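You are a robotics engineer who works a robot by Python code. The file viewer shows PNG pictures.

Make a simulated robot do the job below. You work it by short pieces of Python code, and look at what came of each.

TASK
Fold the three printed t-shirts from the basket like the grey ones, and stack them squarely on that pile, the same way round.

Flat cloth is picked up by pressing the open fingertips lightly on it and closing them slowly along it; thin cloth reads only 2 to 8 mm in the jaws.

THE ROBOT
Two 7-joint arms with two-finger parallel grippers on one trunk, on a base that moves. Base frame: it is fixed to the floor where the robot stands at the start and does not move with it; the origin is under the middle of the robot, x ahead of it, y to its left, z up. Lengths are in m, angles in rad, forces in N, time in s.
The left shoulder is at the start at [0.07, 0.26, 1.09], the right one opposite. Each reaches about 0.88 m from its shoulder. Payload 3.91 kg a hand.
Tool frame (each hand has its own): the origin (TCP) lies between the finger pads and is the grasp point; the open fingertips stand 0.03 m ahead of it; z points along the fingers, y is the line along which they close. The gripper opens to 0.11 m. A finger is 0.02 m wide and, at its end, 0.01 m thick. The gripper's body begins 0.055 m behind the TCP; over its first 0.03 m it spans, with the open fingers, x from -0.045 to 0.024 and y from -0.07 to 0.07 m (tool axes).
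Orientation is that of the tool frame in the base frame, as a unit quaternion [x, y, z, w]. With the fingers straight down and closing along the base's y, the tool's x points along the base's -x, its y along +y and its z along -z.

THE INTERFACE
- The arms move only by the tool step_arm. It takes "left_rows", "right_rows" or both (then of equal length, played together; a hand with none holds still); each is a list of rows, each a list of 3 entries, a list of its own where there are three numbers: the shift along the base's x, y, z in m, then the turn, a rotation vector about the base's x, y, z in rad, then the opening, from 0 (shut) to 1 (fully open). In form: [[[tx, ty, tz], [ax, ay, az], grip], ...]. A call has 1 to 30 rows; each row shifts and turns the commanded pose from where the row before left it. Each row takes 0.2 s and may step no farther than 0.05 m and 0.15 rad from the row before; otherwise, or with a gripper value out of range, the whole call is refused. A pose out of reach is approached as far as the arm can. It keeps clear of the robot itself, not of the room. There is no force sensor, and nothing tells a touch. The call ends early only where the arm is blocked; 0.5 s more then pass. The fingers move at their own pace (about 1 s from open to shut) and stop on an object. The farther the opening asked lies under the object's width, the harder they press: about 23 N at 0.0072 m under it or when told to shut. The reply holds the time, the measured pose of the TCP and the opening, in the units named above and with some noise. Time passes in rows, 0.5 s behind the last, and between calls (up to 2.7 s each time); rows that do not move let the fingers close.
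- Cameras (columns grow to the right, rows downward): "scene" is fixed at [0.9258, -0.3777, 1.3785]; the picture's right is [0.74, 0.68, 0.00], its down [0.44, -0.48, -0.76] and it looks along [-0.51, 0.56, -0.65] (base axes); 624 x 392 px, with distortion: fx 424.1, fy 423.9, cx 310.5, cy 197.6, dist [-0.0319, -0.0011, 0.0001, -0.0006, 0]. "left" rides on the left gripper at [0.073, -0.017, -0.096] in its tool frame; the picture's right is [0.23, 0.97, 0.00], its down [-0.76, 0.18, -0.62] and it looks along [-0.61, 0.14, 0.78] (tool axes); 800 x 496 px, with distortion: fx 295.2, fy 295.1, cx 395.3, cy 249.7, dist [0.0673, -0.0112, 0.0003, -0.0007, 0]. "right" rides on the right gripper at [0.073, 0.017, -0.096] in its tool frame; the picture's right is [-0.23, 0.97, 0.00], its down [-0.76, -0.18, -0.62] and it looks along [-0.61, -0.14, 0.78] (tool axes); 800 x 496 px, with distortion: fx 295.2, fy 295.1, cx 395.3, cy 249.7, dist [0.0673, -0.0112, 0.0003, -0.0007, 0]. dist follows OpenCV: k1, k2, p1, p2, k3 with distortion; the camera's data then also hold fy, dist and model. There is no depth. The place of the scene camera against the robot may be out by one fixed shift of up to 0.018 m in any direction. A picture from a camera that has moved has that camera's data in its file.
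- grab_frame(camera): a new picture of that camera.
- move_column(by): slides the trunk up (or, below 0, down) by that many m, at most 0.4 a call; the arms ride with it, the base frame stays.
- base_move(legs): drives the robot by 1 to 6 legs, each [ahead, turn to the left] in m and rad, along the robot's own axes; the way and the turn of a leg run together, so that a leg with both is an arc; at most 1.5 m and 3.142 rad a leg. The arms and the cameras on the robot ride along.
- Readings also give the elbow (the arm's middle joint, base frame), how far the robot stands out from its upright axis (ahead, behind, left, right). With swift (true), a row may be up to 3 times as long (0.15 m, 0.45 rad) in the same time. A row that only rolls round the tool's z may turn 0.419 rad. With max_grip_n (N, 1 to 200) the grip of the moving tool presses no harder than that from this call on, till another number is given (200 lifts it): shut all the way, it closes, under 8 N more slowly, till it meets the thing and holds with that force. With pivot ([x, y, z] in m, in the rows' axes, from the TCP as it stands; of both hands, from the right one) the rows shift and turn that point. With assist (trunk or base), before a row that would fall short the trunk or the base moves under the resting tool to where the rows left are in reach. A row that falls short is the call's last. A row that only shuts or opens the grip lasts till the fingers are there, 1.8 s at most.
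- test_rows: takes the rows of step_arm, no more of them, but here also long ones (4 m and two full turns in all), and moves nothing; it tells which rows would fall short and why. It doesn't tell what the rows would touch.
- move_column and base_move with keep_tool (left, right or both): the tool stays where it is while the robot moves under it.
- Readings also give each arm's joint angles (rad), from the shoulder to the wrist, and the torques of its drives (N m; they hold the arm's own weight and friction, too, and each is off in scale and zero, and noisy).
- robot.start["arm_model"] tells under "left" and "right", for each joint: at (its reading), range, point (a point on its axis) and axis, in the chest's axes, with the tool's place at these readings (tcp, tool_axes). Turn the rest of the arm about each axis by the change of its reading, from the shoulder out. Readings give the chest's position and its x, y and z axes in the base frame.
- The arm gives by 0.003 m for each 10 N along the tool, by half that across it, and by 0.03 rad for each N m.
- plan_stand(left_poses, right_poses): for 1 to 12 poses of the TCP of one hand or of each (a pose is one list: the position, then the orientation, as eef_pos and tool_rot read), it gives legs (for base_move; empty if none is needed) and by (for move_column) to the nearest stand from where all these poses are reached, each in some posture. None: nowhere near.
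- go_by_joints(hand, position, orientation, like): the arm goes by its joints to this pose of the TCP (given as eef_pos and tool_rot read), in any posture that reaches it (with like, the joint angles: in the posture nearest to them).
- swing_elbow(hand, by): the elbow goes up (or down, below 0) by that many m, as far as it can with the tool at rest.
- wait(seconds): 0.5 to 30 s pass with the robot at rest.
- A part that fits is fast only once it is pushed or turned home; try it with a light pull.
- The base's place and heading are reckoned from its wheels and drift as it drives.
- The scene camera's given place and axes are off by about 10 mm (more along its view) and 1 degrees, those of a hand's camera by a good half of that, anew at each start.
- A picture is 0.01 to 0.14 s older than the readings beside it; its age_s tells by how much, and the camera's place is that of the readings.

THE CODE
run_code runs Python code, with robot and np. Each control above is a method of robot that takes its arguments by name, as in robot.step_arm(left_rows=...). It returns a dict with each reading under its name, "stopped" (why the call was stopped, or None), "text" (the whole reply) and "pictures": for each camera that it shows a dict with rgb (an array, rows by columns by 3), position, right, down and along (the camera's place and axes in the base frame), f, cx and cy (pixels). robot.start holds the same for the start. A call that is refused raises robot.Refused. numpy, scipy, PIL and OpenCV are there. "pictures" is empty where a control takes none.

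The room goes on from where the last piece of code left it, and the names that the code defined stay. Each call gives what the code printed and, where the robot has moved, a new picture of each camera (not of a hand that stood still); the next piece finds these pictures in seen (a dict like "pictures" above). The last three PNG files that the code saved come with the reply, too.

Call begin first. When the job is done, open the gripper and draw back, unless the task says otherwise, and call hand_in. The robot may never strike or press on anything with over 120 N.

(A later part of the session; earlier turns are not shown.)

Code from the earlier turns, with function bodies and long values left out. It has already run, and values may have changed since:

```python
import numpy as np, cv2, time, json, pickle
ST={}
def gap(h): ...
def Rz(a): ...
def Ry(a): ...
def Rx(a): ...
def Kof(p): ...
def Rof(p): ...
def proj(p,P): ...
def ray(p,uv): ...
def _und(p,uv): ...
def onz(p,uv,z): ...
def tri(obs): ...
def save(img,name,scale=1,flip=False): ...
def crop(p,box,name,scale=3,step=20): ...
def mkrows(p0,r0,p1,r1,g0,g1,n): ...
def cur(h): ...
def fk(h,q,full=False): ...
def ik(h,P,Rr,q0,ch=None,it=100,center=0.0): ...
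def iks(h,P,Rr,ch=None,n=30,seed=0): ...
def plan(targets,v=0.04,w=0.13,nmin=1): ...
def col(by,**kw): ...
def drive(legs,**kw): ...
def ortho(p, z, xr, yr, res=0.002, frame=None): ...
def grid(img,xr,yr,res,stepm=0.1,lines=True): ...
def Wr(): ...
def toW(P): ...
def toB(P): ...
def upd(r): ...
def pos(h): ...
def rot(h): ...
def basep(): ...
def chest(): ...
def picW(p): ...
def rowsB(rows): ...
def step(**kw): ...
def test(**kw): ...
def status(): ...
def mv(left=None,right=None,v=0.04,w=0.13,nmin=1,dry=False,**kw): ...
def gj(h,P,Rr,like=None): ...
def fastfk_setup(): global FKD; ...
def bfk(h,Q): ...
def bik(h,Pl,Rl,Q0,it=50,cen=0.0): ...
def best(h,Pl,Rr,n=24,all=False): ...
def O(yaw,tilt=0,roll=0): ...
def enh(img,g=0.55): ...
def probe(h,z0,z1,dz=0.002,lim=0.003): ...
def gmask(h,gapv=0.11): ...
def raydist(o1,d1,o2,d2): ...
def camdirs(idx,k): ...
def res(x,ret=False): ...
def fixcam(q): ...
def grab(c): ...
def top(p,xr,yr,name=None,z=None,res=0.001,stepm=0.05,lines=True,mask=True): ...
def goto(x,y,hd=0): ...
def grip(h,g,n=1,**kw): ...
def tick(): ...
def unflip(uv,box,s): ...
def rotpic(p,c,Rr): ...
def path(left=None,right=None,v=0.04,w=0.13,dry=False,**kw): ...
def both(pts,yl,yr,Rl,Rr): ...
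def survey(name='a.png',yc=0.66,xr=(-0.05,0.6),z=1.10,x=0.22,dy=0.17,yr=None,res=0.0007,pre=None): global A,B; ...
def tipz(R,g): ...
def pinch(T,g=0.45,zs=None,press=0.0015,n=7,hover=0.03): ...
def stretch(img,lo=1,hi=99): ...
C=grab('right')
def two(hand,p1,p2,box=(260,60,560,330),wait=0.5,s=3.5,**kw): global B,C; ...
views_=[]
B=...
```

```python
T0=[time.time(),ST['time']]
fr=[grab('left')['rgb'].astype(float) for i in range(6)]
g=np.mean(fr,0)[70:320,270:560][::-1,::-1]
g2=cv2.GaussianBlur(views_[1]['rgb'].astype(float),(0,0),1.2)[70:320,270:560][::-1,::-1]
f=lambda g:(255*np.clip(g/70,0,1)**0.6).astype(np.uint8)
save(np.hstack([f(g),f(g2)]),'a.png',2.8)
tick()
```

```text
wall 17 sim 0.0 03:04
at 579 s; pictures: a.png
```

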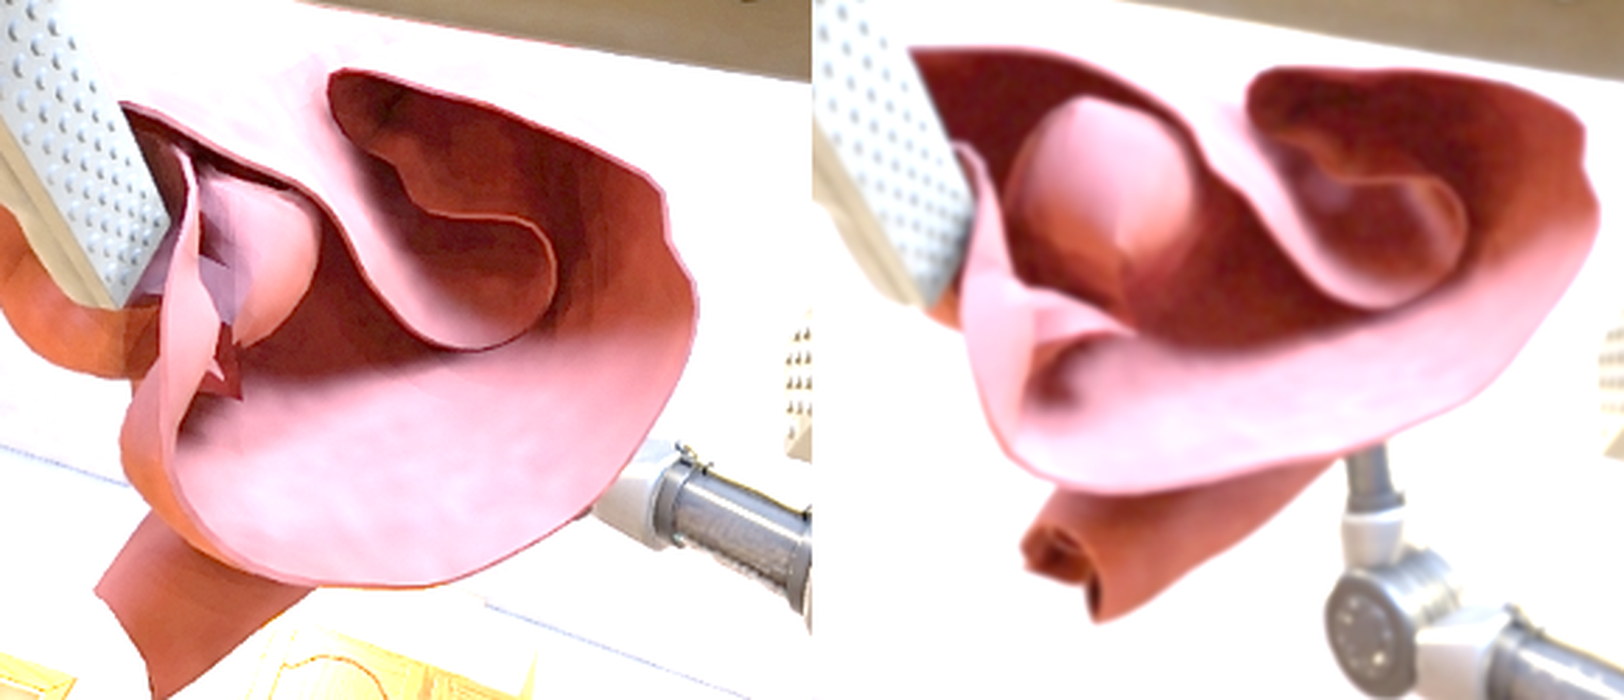

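```python
T0=[time.time(),ST['time']]
path(left=[([0.19,0.80,1.02],O(-98,100)),([0.19,0.86,1.06],O(-98,65))],v=0.035)
two('left',([0.19,0.84,1.08],O(-92,62)),([0.26,0.83,1.08],O(-100,62)),right=[([0.2,0.60,1.44],O(90,45))])
tick(); status()
```

```text
wall 33 sim 7.8 03:05
left [0.2609 0.8285 1.0803] z [-0.15 -0.87 -0.47] y [ 0.99 -0.17 -0.  ] gap 0.1099 q [ 1.57  0.66 -2.01  1.38 -0.29  0.91  1.01] elb [0.06 1.14 1.32]
right [0.1978 0.6005 1.4423] z [ 0.01  0.71 -0.71] y [-1.    0.01 -0.01] gap 0.0045 q [ 2.22  0.54 -1.6   1.59 -0.93  0.79  1.6 ] elb [0.02 0.24 1.53]
base [-0.3259  0.6659  0.1614] chest z 1.3283 t 584.9 stopped None
at 585 s; pictures: scene, right, left, a.png, b.png
```

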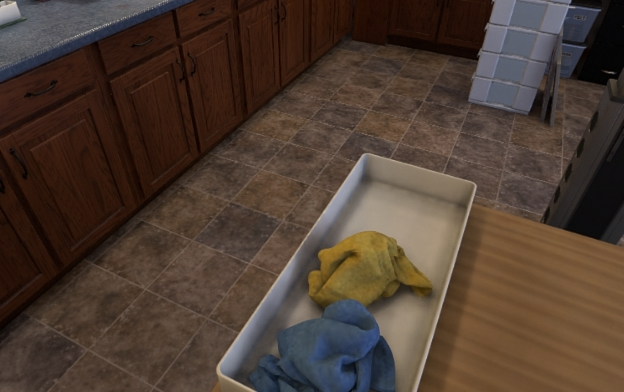

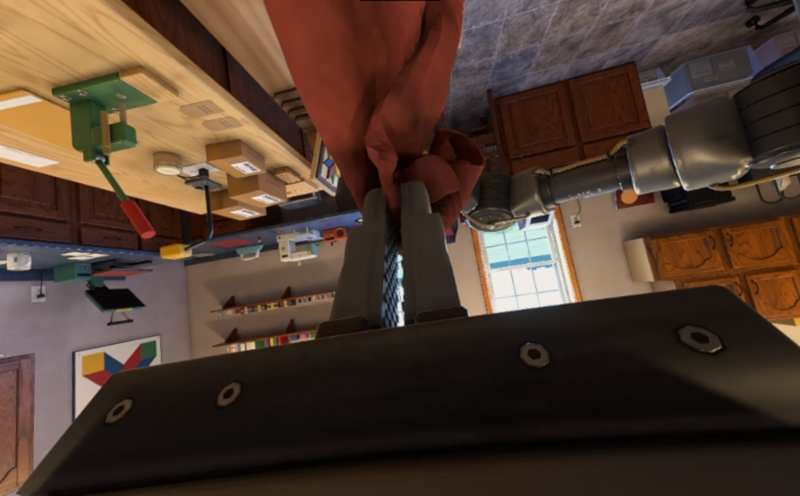

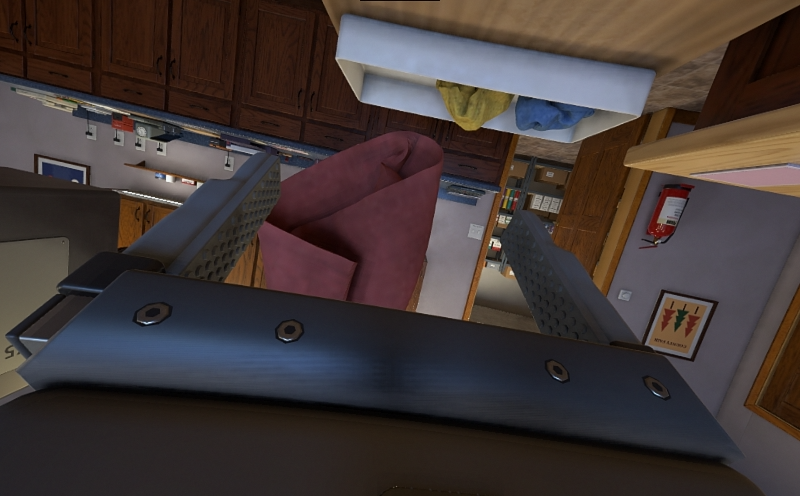

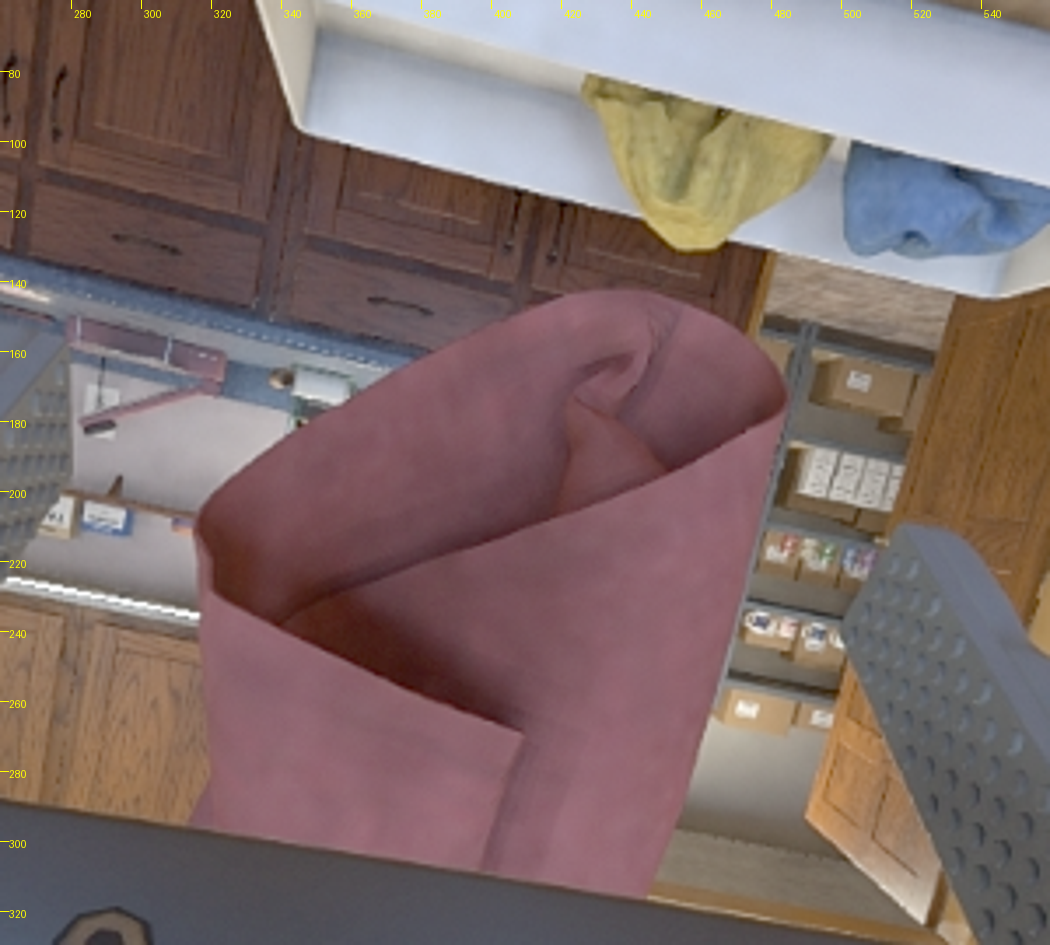

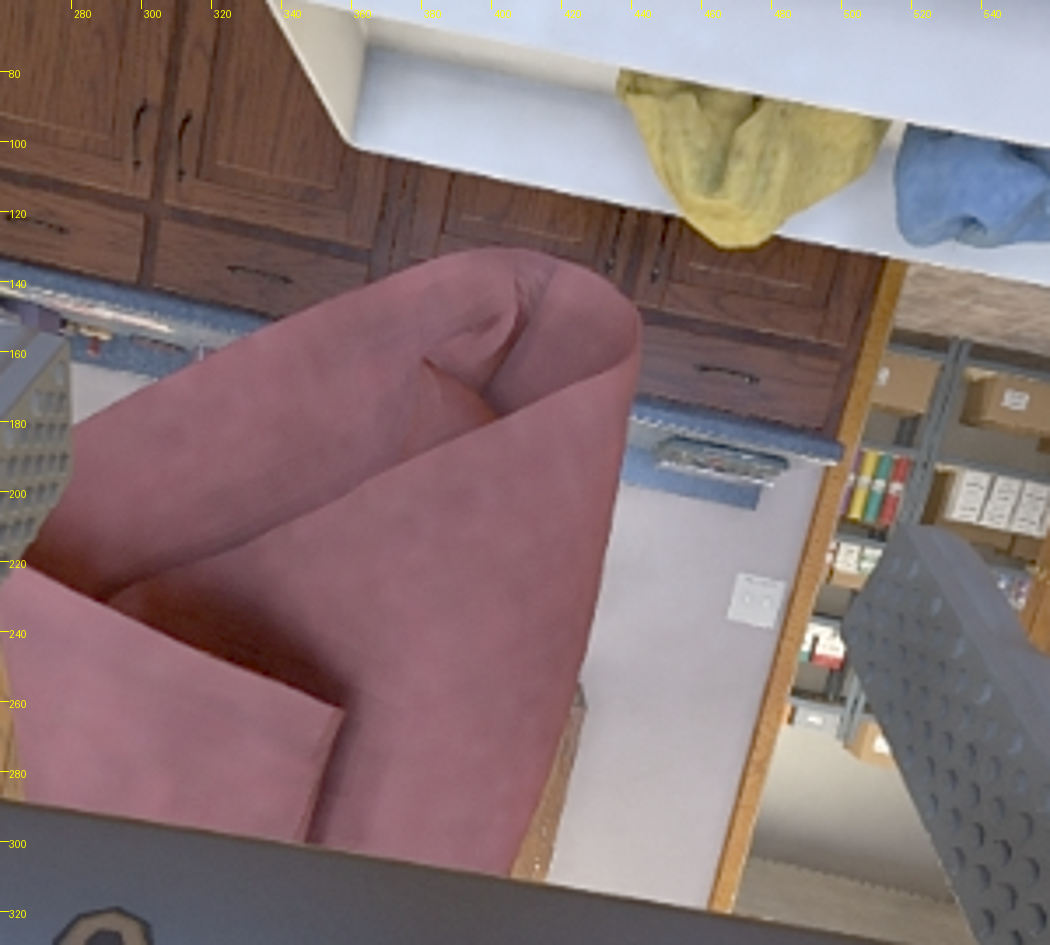

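```python
T0=[time.time(),ST['time']]
for n,a,b in [('seam',(454,148),(418,134)),('corner2',(409,269),(358,262)),('seam up',(437,178),(398,172)),('wall',(472,183),(432,165))]:
    print(n,tri([(B,a),(C,b)]))
X,_=tri([(B,(454,148)),(C,(418,134))])
path(left=[([X[0]+0.003,X[1]+0.09,X[2]+0.02],O(-90,75),0.9),([X[0]+0.003,X[1]+0.018,X[2]+0.012],O(-90,75),0.9)],v=[0.04,0.02])
A=grab('left'); save(enh(A['rgb'][0:340,220:580],0.6),'a.png',2.8,True)
tick(); status()
```

```text
seam (array([0.2483, 0.6269, 0.9987]), [0.0013, 0.0013])
corner2 (array([0.2208, 0.681 , 1.1289]), [0.0006, 0.0006])
seam up (array([0.2364, 0.6331, 1.0366]), [0.002, 0.002])
wall (array([0.2685, 0.6561, 1.0311]), [0.0032, 0.0032])
wall 21 sim 5.1 03:06
left [0.2505 0.6442 1.0112] z [-0.   -0.97 -0.26] y [ 1. -0. -0.] gap 0.0988 q [ 1.22  0.4  -1.8   1.34 -0.03  0.54  1.12] elb [0.08 1.05 1.2 ]
right [0.198  0.6002 1.4422] z [ 0.01  0.71 -0.71] y [-1.    0.01 -0.01] gap 0.0045 q [ 2.22  0.54 -1.6   1.59 -0.93  0.79  1.6 ] elb [0.02 0.24 1.53]
base [-0.3259  0.6659  0.1614] chest z 1.3284 t 590.0 stopped None
at 590 s; pictures: scene, left, a.png
```

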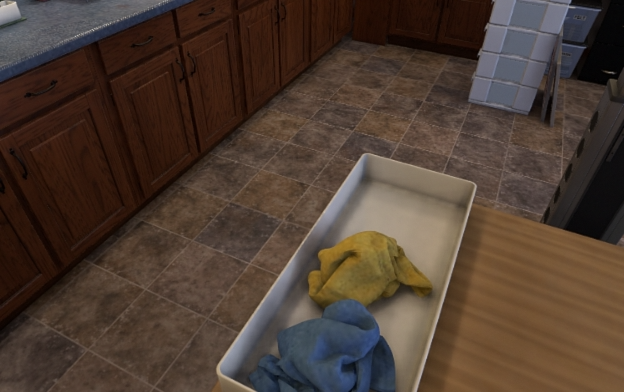

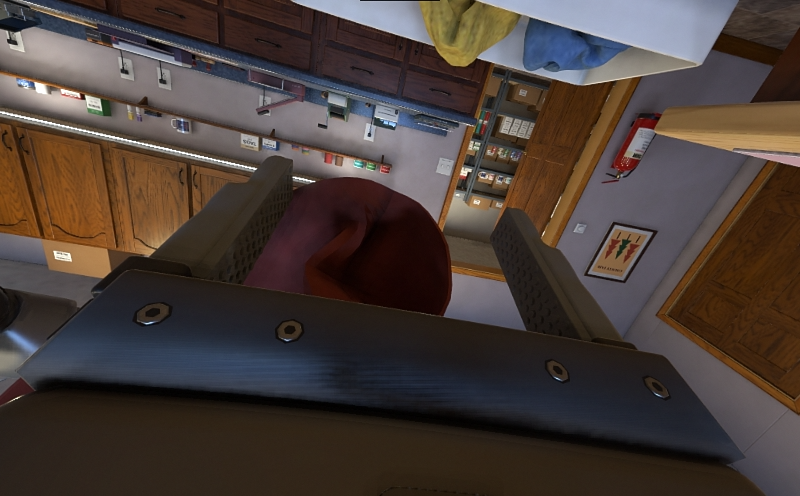

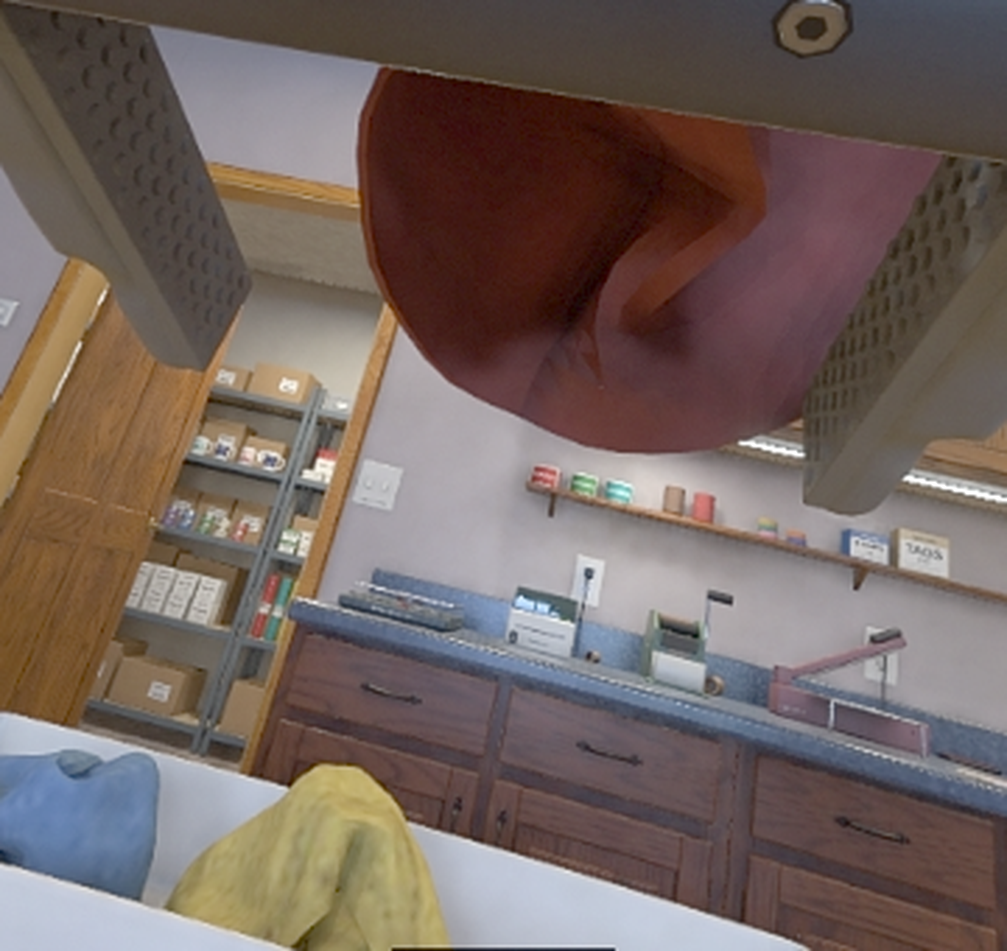

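```python
T0=[time.time(),ST['time']]
grip('left',0,5)
if gap('left')>0.001:
    path(left=[([0.23,0.72,1.15],O(-90,60))],right=[([0.19,0.50,1.36],O(90,35))])
    grip('right',1.0)
    path(left=[([0.20,0.76,1.36],O(-90,35)),([0.20,0.76,1.36],O(-90,30))],right=[([0.19,0.42,1.32],O(95,35)),([0.2,0.46,1.17],O(98,55))],v=0.045)
    upd(robot.wait(seconds=0.5))
    A=grab('right'); save(enh(A['rgb'][0:340,220:580],0.6),'a.png',2.8,True)
tick(); status()
```

```text
gap [0.0027]
gap [0.11]
wall 80 sim 15.9 03:07
left [0.1993 0.7585 1.3598] z [ 0.   -0.49 -0.87] y [1. 0. 0.] gap 0.0027 q [ 2.29  0.47 -1.86  1.66 -0.94  0.78  1.52] elb [0.02 1.08 1.55]
right [0.1976 0.4601 1.171 ] z [-0.11  0.81 -0.58] y [-0.99 -0.13 -0.  ] gap 0.11 q [ 1.74  0.94 -1.82  1.77 -0.65  0.73  1.03] elb [0.   0.12 1.36]
base [-0.3259  0.6659  0.1614] chest z 1.3293 t 605.9 stopped None
at 606 s; pictures: scene, right, left, a.png
```

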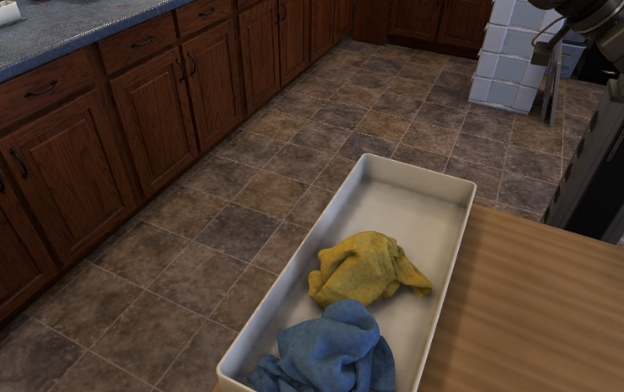

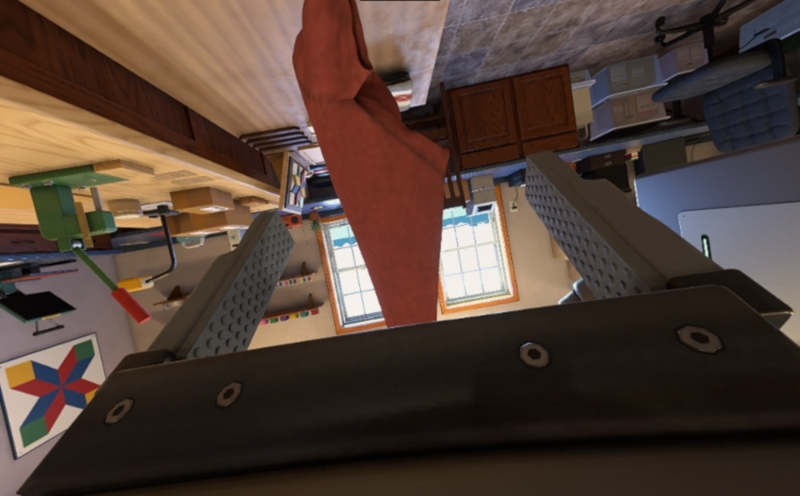

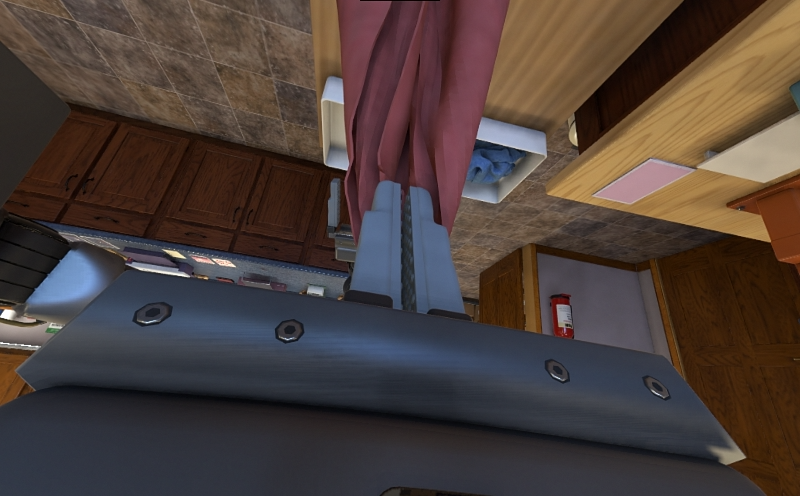

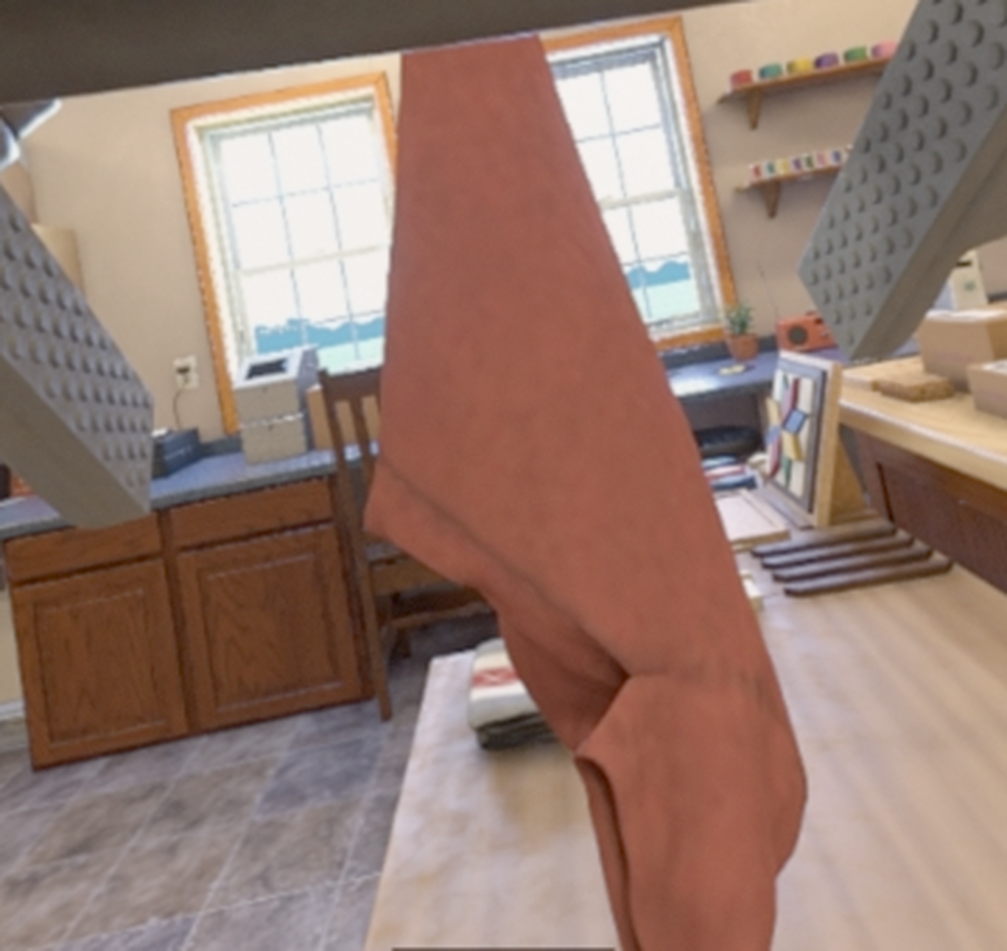

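```python
T0=[time.time(),ST['time']]
two('right',([0.22,0.52,1.12],O(98,55)),([0.15,0.54,1.11],O(90,55)),left=[([0.20,0.76,1.36],O(-25,10))],w=0.12,wait=0.8)
tick(); status()
```

```text
wall 38 sim 8.6 03:08
left [0.2014 0.759  1.3606] z [ 0.15 -0.08 -0.99] y [ 0.43  0.9  -0.  ] gap 0.0025 q [ 2.42  0.21 -1.94  1.6  -1.25  0.68  2.53] elb [0.   0.97 1.61]
right [0.1484 0.5388 1.111 ] z [ 0.    0.82 -0.58] y [-1.  0. -0.] gap 0.11 q [ 1.56  0.9  -1.79  2.06 -0.48  0.26  1.23] elb [0.01 0.13 1.32]
base [-0.3259  0.6659  0.1614] chest z 1.3297 t 614.5 stopped None
at 615 s; pictures: scene, right, left, a.png, b.png
```

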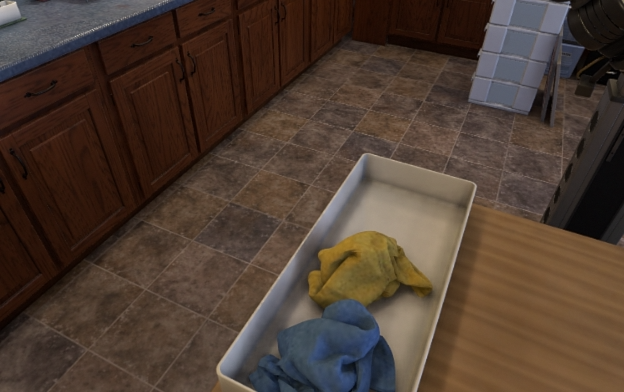

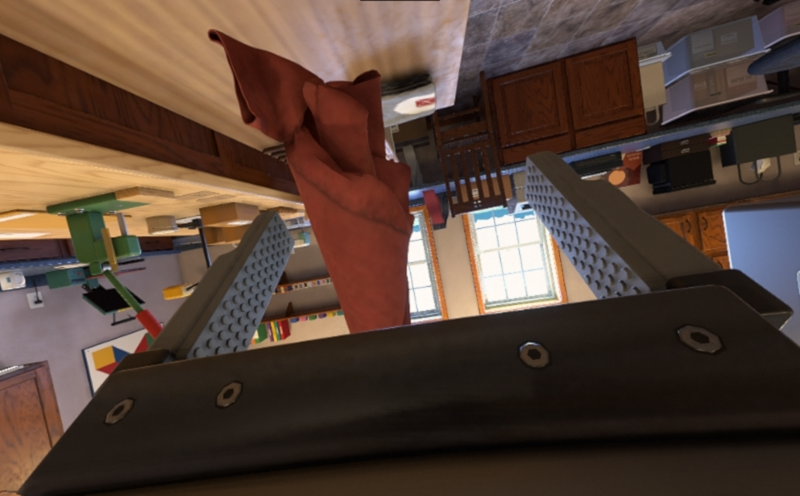

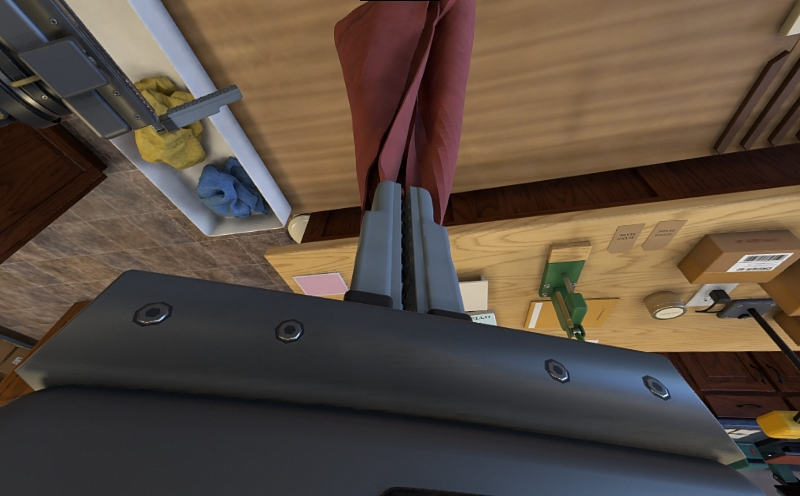

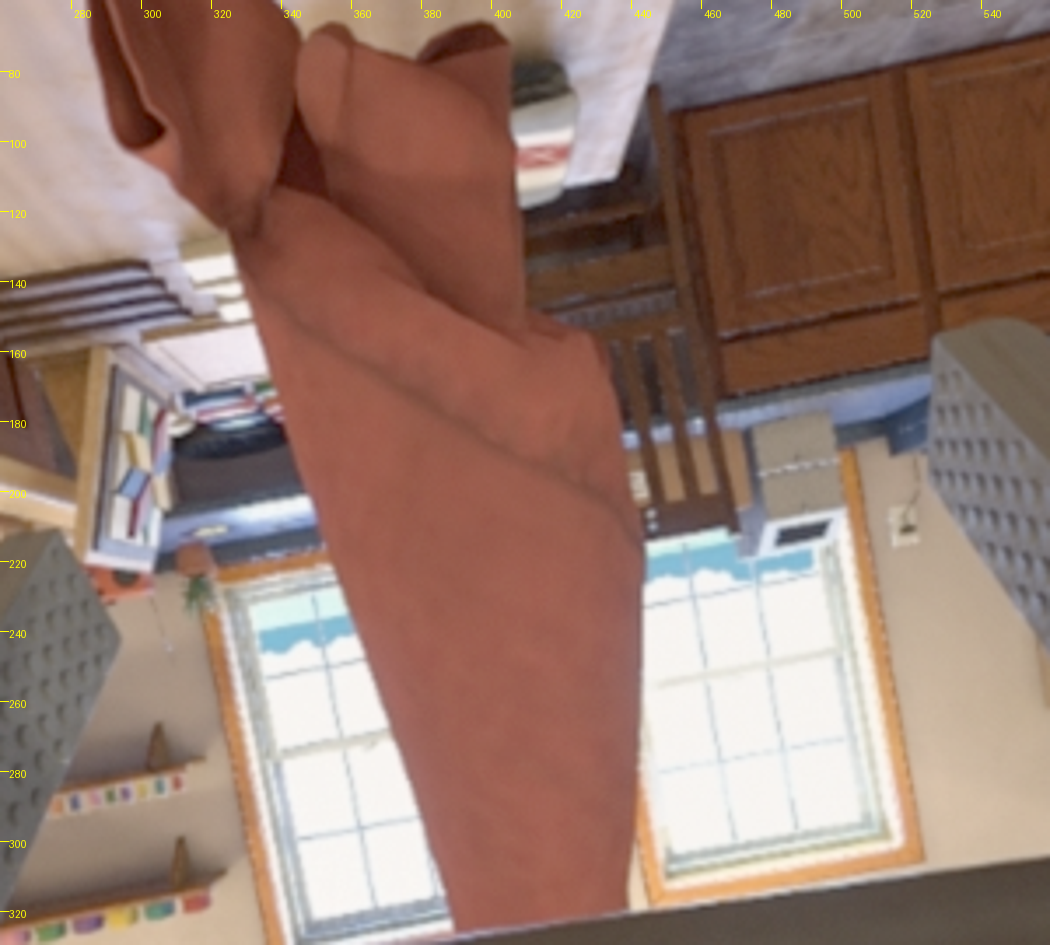

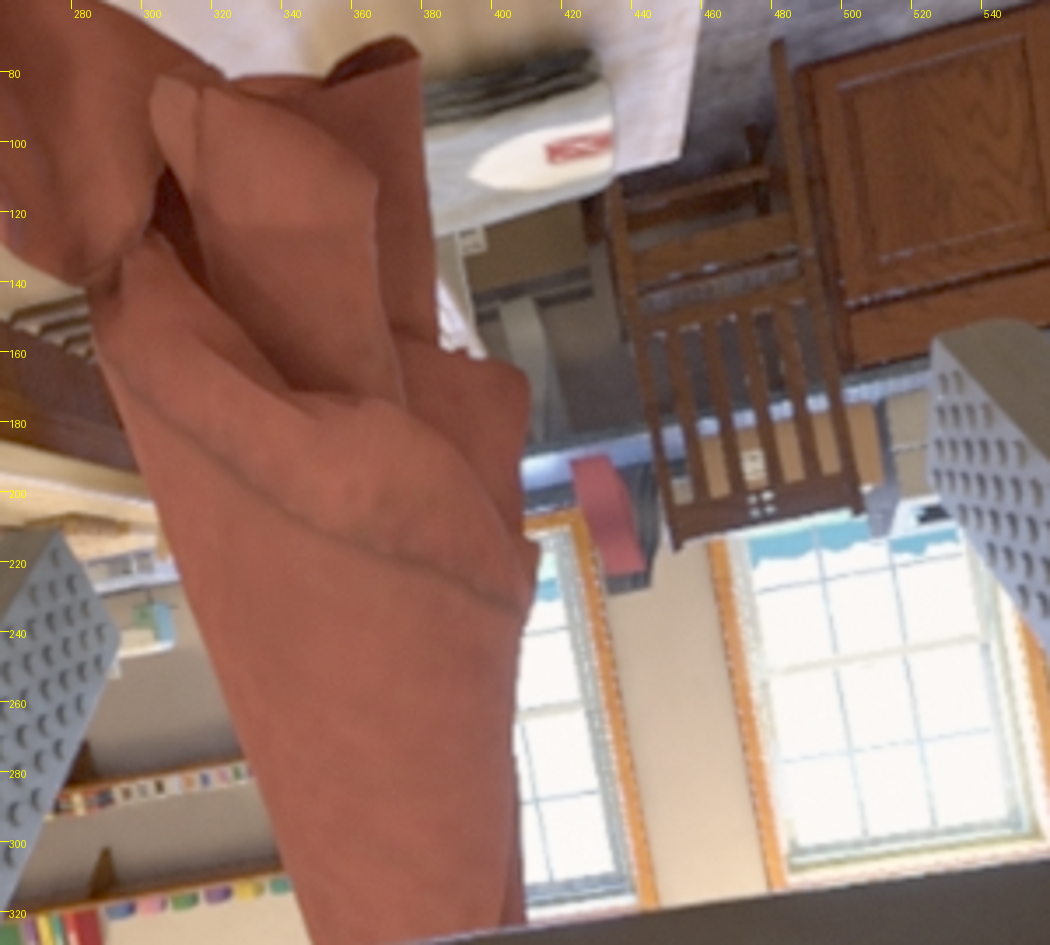

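```python
T0=[time.time(),ST['time']]
path(left=[([0.19,0.78,1.36],O(-130,0)),([0.19,0.78,1.36],O(-200,0))],right=[([0.2,0.50,1.12],O(98,55))]*2,w=0.14)
two('right',([0.22,0.52,1.12],O(98,55)),([0.15,0.54,1.11],O(90,55)),left=[([0.19,0.78,1.36],O(-270,0))],w=0.12,wait=0.8)
tick(); status()
```

```text
wall 67 sim 12.2 03:10
left [0.1886 0.7805 1.3605] z [ 0.01 -0.   -1.  ] y [-1.   -0.   -0.01] gap 0.003 q [ 2.55  0.1  -2.25  1.55 -1.06  0.98 -1.78] elb [-0.03  0.94  1.63]
right [0.1476 0.5413 1.1093] z [ 0.01  0.82 -0.57] y [-1.    0.   -0.01] gap 0.11 q [ 1.58  0.9  -1.82  2.06 -0.46  0.26  1.24] elb [0.01 0.13 1.32]
base [-0.3259  0.6659  0.1614] chest z 1.3248 t 626.7 stopped None
at 627 s; pictures: scene, left, a.png, b.png
```

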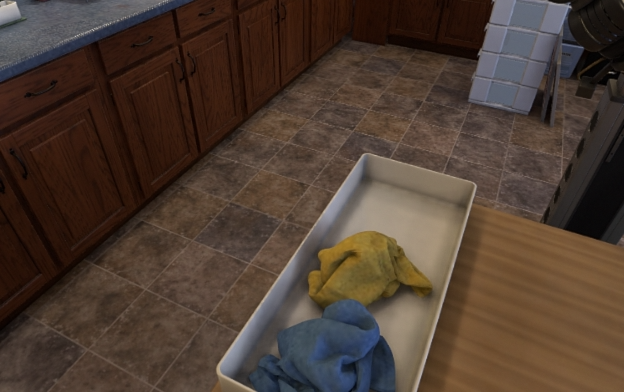

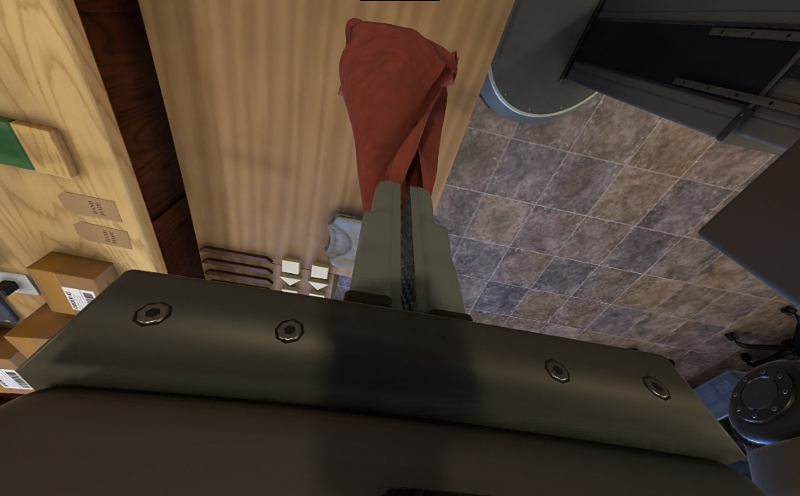

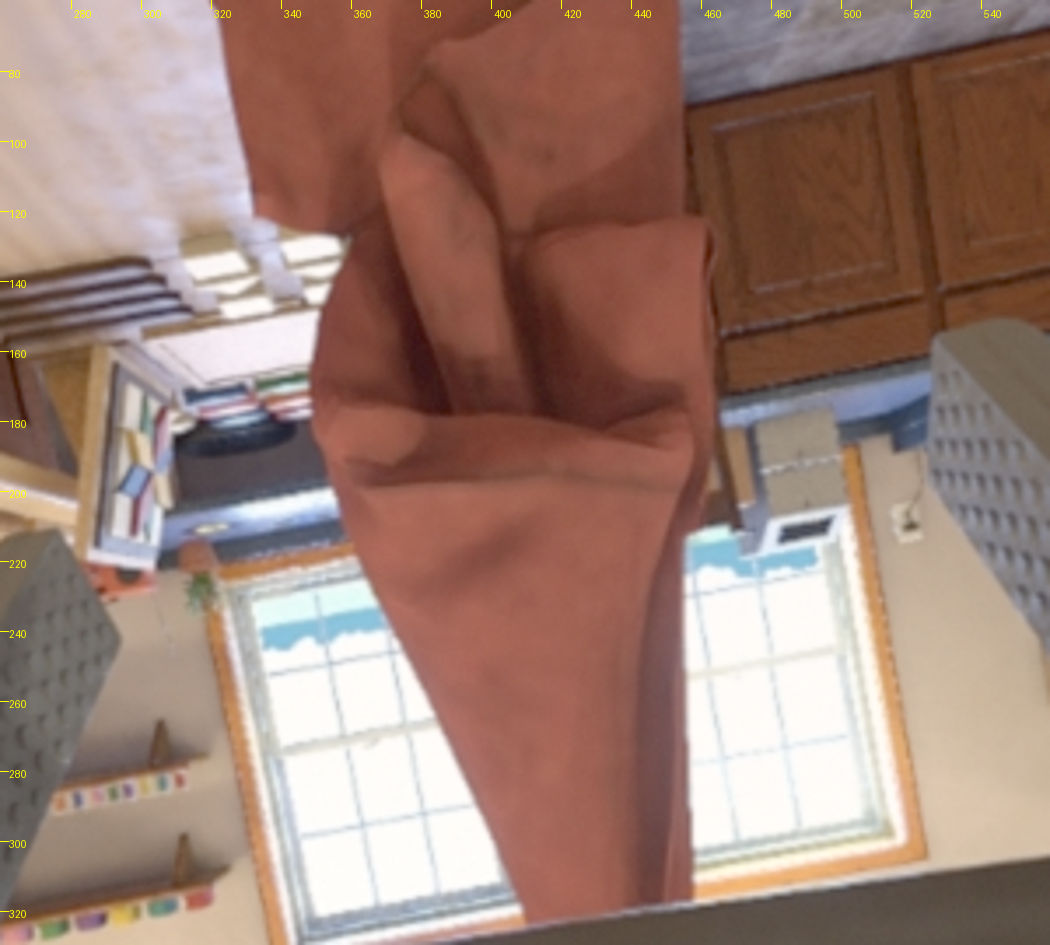

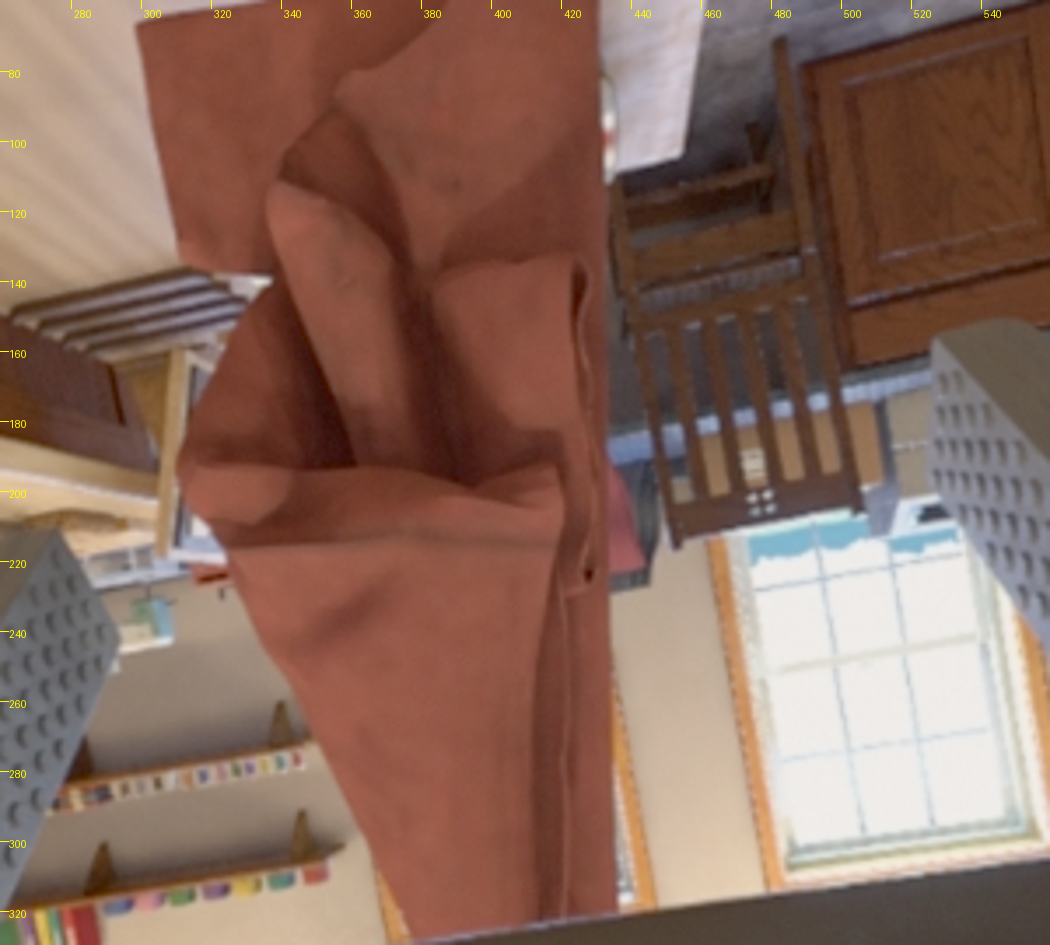

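```python
T0=[time.time(),ST['time']]
for n,a,b in [('seam',(452,200),(417,216)),('corner',(456,177),(418,193)),('cuff',(460,123),(424,134))]:
    print(n,tri([(B,a),(C,b)]))
two('right',([0.23,0.53,1.12],O(98,55)),([0.16,0.55,1.11],O(90,55)),left=[([0.19,0.78,1.36],O(-205,0))],w=0.12,wait=0.8)
tick(); status()
```

```text
seam (array([0.1487, 0.7388, 1.0921]), [0.0001, 0.0001])
corner (array([0.1429, 0.7257, 1.0702]), [0.0002, 0.0002])
cuff (array([0.1271, 0.7341, 1.0134]), [0.0001, 0.0001])
wall 35 sim 5.6 03:11
left [0.1902 0.7801 1.3583] z [ 0.  0. -1.] y [-0.42 -0.91 -0.  ] gap 0.003 q [ 2.49  0.12 -2.12  1.51 -1.26  0.92 -0.74] elb [-0.01  0.95  1.62]
right [0.1569 0.5523 1.1117] z [ 0.01  0.82 -0.57] y [-1.    0.01 -0.  ] gap 0.11 q [ 1.57  0.86 -1.79  2.03 -0.47  0.26  1.24] elb [0.02 0.14 1.32]
base [-0.3259  0.6659  0.1614] chest z 1.3241 t 632.3 stopped None
at 632 s; pictures: scene, right, left, a.png, b.png
```

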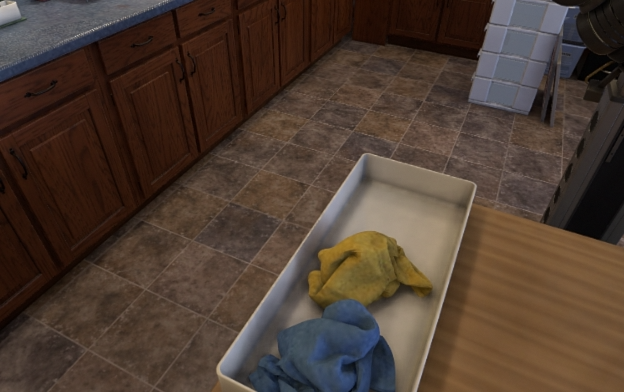

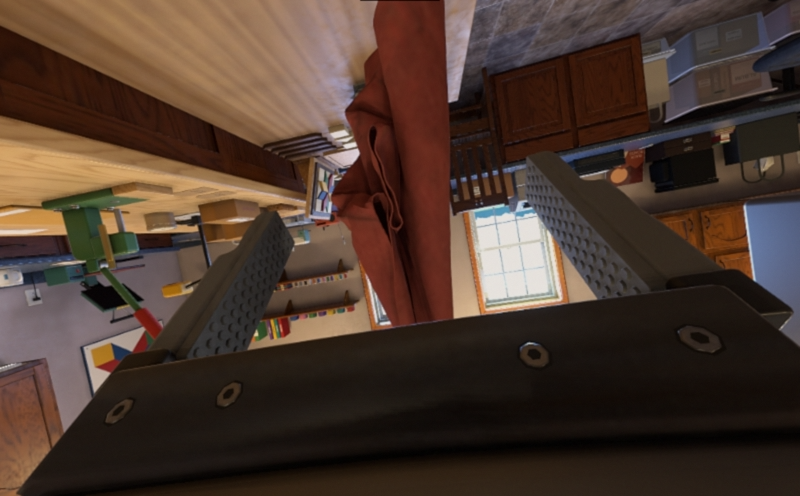

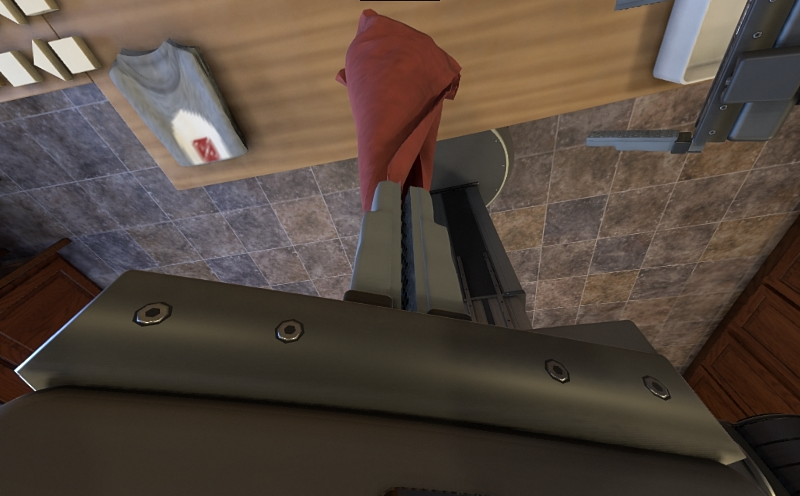

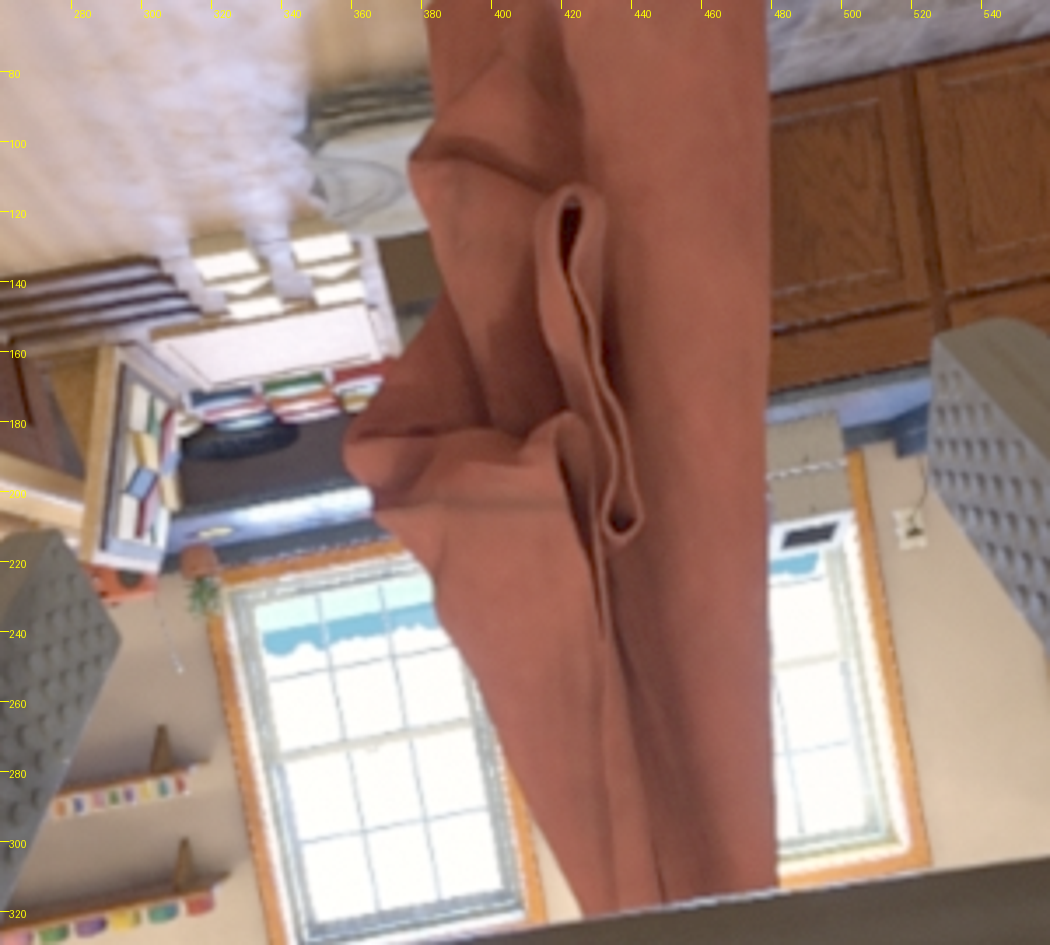

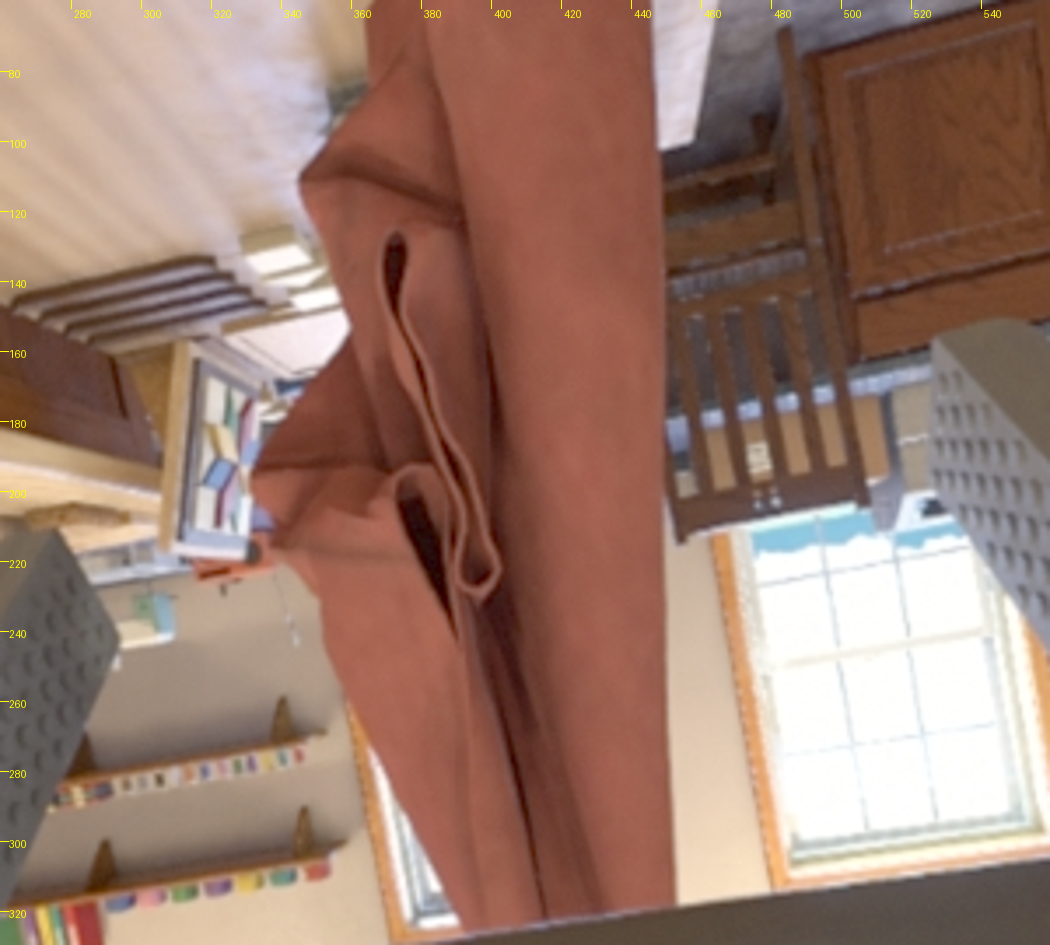

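```python
for n,a,b in [('seam end',(422,205),(381,219)),('corner',(422,177),(378,192)),('cuff top',(437,215),(395,231)),('cuff bot',(423,112),(373,125)),('slit end',(432,240),(391,243))]:
    print(n,tri([(B,a),(C,b)]))
for uv in [(394,270),(396,300)]:
    d=ray(C,uv)[0];o=C['position']
    P=np.array([o+d*t for t in (0.28,0.3,0.32,0.34)]); print(uv,P.round(3).tolist(),proj(B,P).round(0).tolist())
```

```text
seam end (array([0.1962, 0.7336, 1.09  ]), [0.0005, 0.0005])
corner (array([0.1921, 0.7225, 1.0638]), [0.0013, 0.0013])
cuff top (array([0.1834, 0.7261, 1.1042]), [0.0009, 0.0009])
cuff bot (array([0.1824, 0.7068, 1.0074]), [0.0016, 0.0016])
slit end (array([0.1917, 0.7386, 1.1225]), [0.006, 0.006])
(394, 270) [[0.189, 0.712, 1.141], [0.192, 0.731, 1.144], [0.196, 0.751, 1.146], [0.199, 0.77, 1.148]] [[440.0, 252.0], [435.0, 254.0], [430.0, 256.0], [426.0, 257.0]]
(396, 300) [[0.192, 0.706, 1.169], [0.195, 0.726, 1.173], [0.199, 0.745, 1.177], [0.202, 0.764, 1.182]] [[443.0, 280.0], [438.0, 282.0], [433.0, 284.0], [429.0, 285.0]]
at 632 s; pictures: none, as the robot has not moved
```

```python
T0=[time.time(),ST['time']]
path(right=[([0.197,0.68,1.15],O(88,72),0.36),([0.197,0.73,1.143],O(88,72),0.36)],v=[0.04,0.015])
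A=grab('right'); save(enh(A['rgb'][60:340,250:550],0.6),'a.png',2.8,True)
grip('right',0,3)
if gap('right')>0.001:
    path(left=[([0.19,0.80,1.35],O(-170,10)),([0.19,0.80,1.28],O(-140,15))],right=[([0.195,0.64,1.19],O(90,55)),([0.19,0.565,1.28],O(90,25))],v=0.035)
tick(); status()
```

```text
gap [0.0026]
wall 37 sim 7.5 03:12
left [0.1893 0.8005 1.2798] z [-0.2  -0.16 -0.97] y [ 0.64 -0.77 -0.  ] gap 0.003 q [ 2.24  0.29 -2.    1.54 -1.26  0.89  0.37] elb [0.04 1.01 1.54]
right [0.1872 0.5674 1.2824] z [ 0.01  0.42 -0.91] y [-1.   -0.   -0.01] gap 0.0026 q [ 2.16  0.51 -1.81  1.82 -1.01  0.58  1.53] elb [0.04 0.25 1.51]
base [-0.3259  0.6659  0.1614] chest z 1.323 t 639.8 stopped None
at 640 s; pictures: scene, right, left, a.png
```

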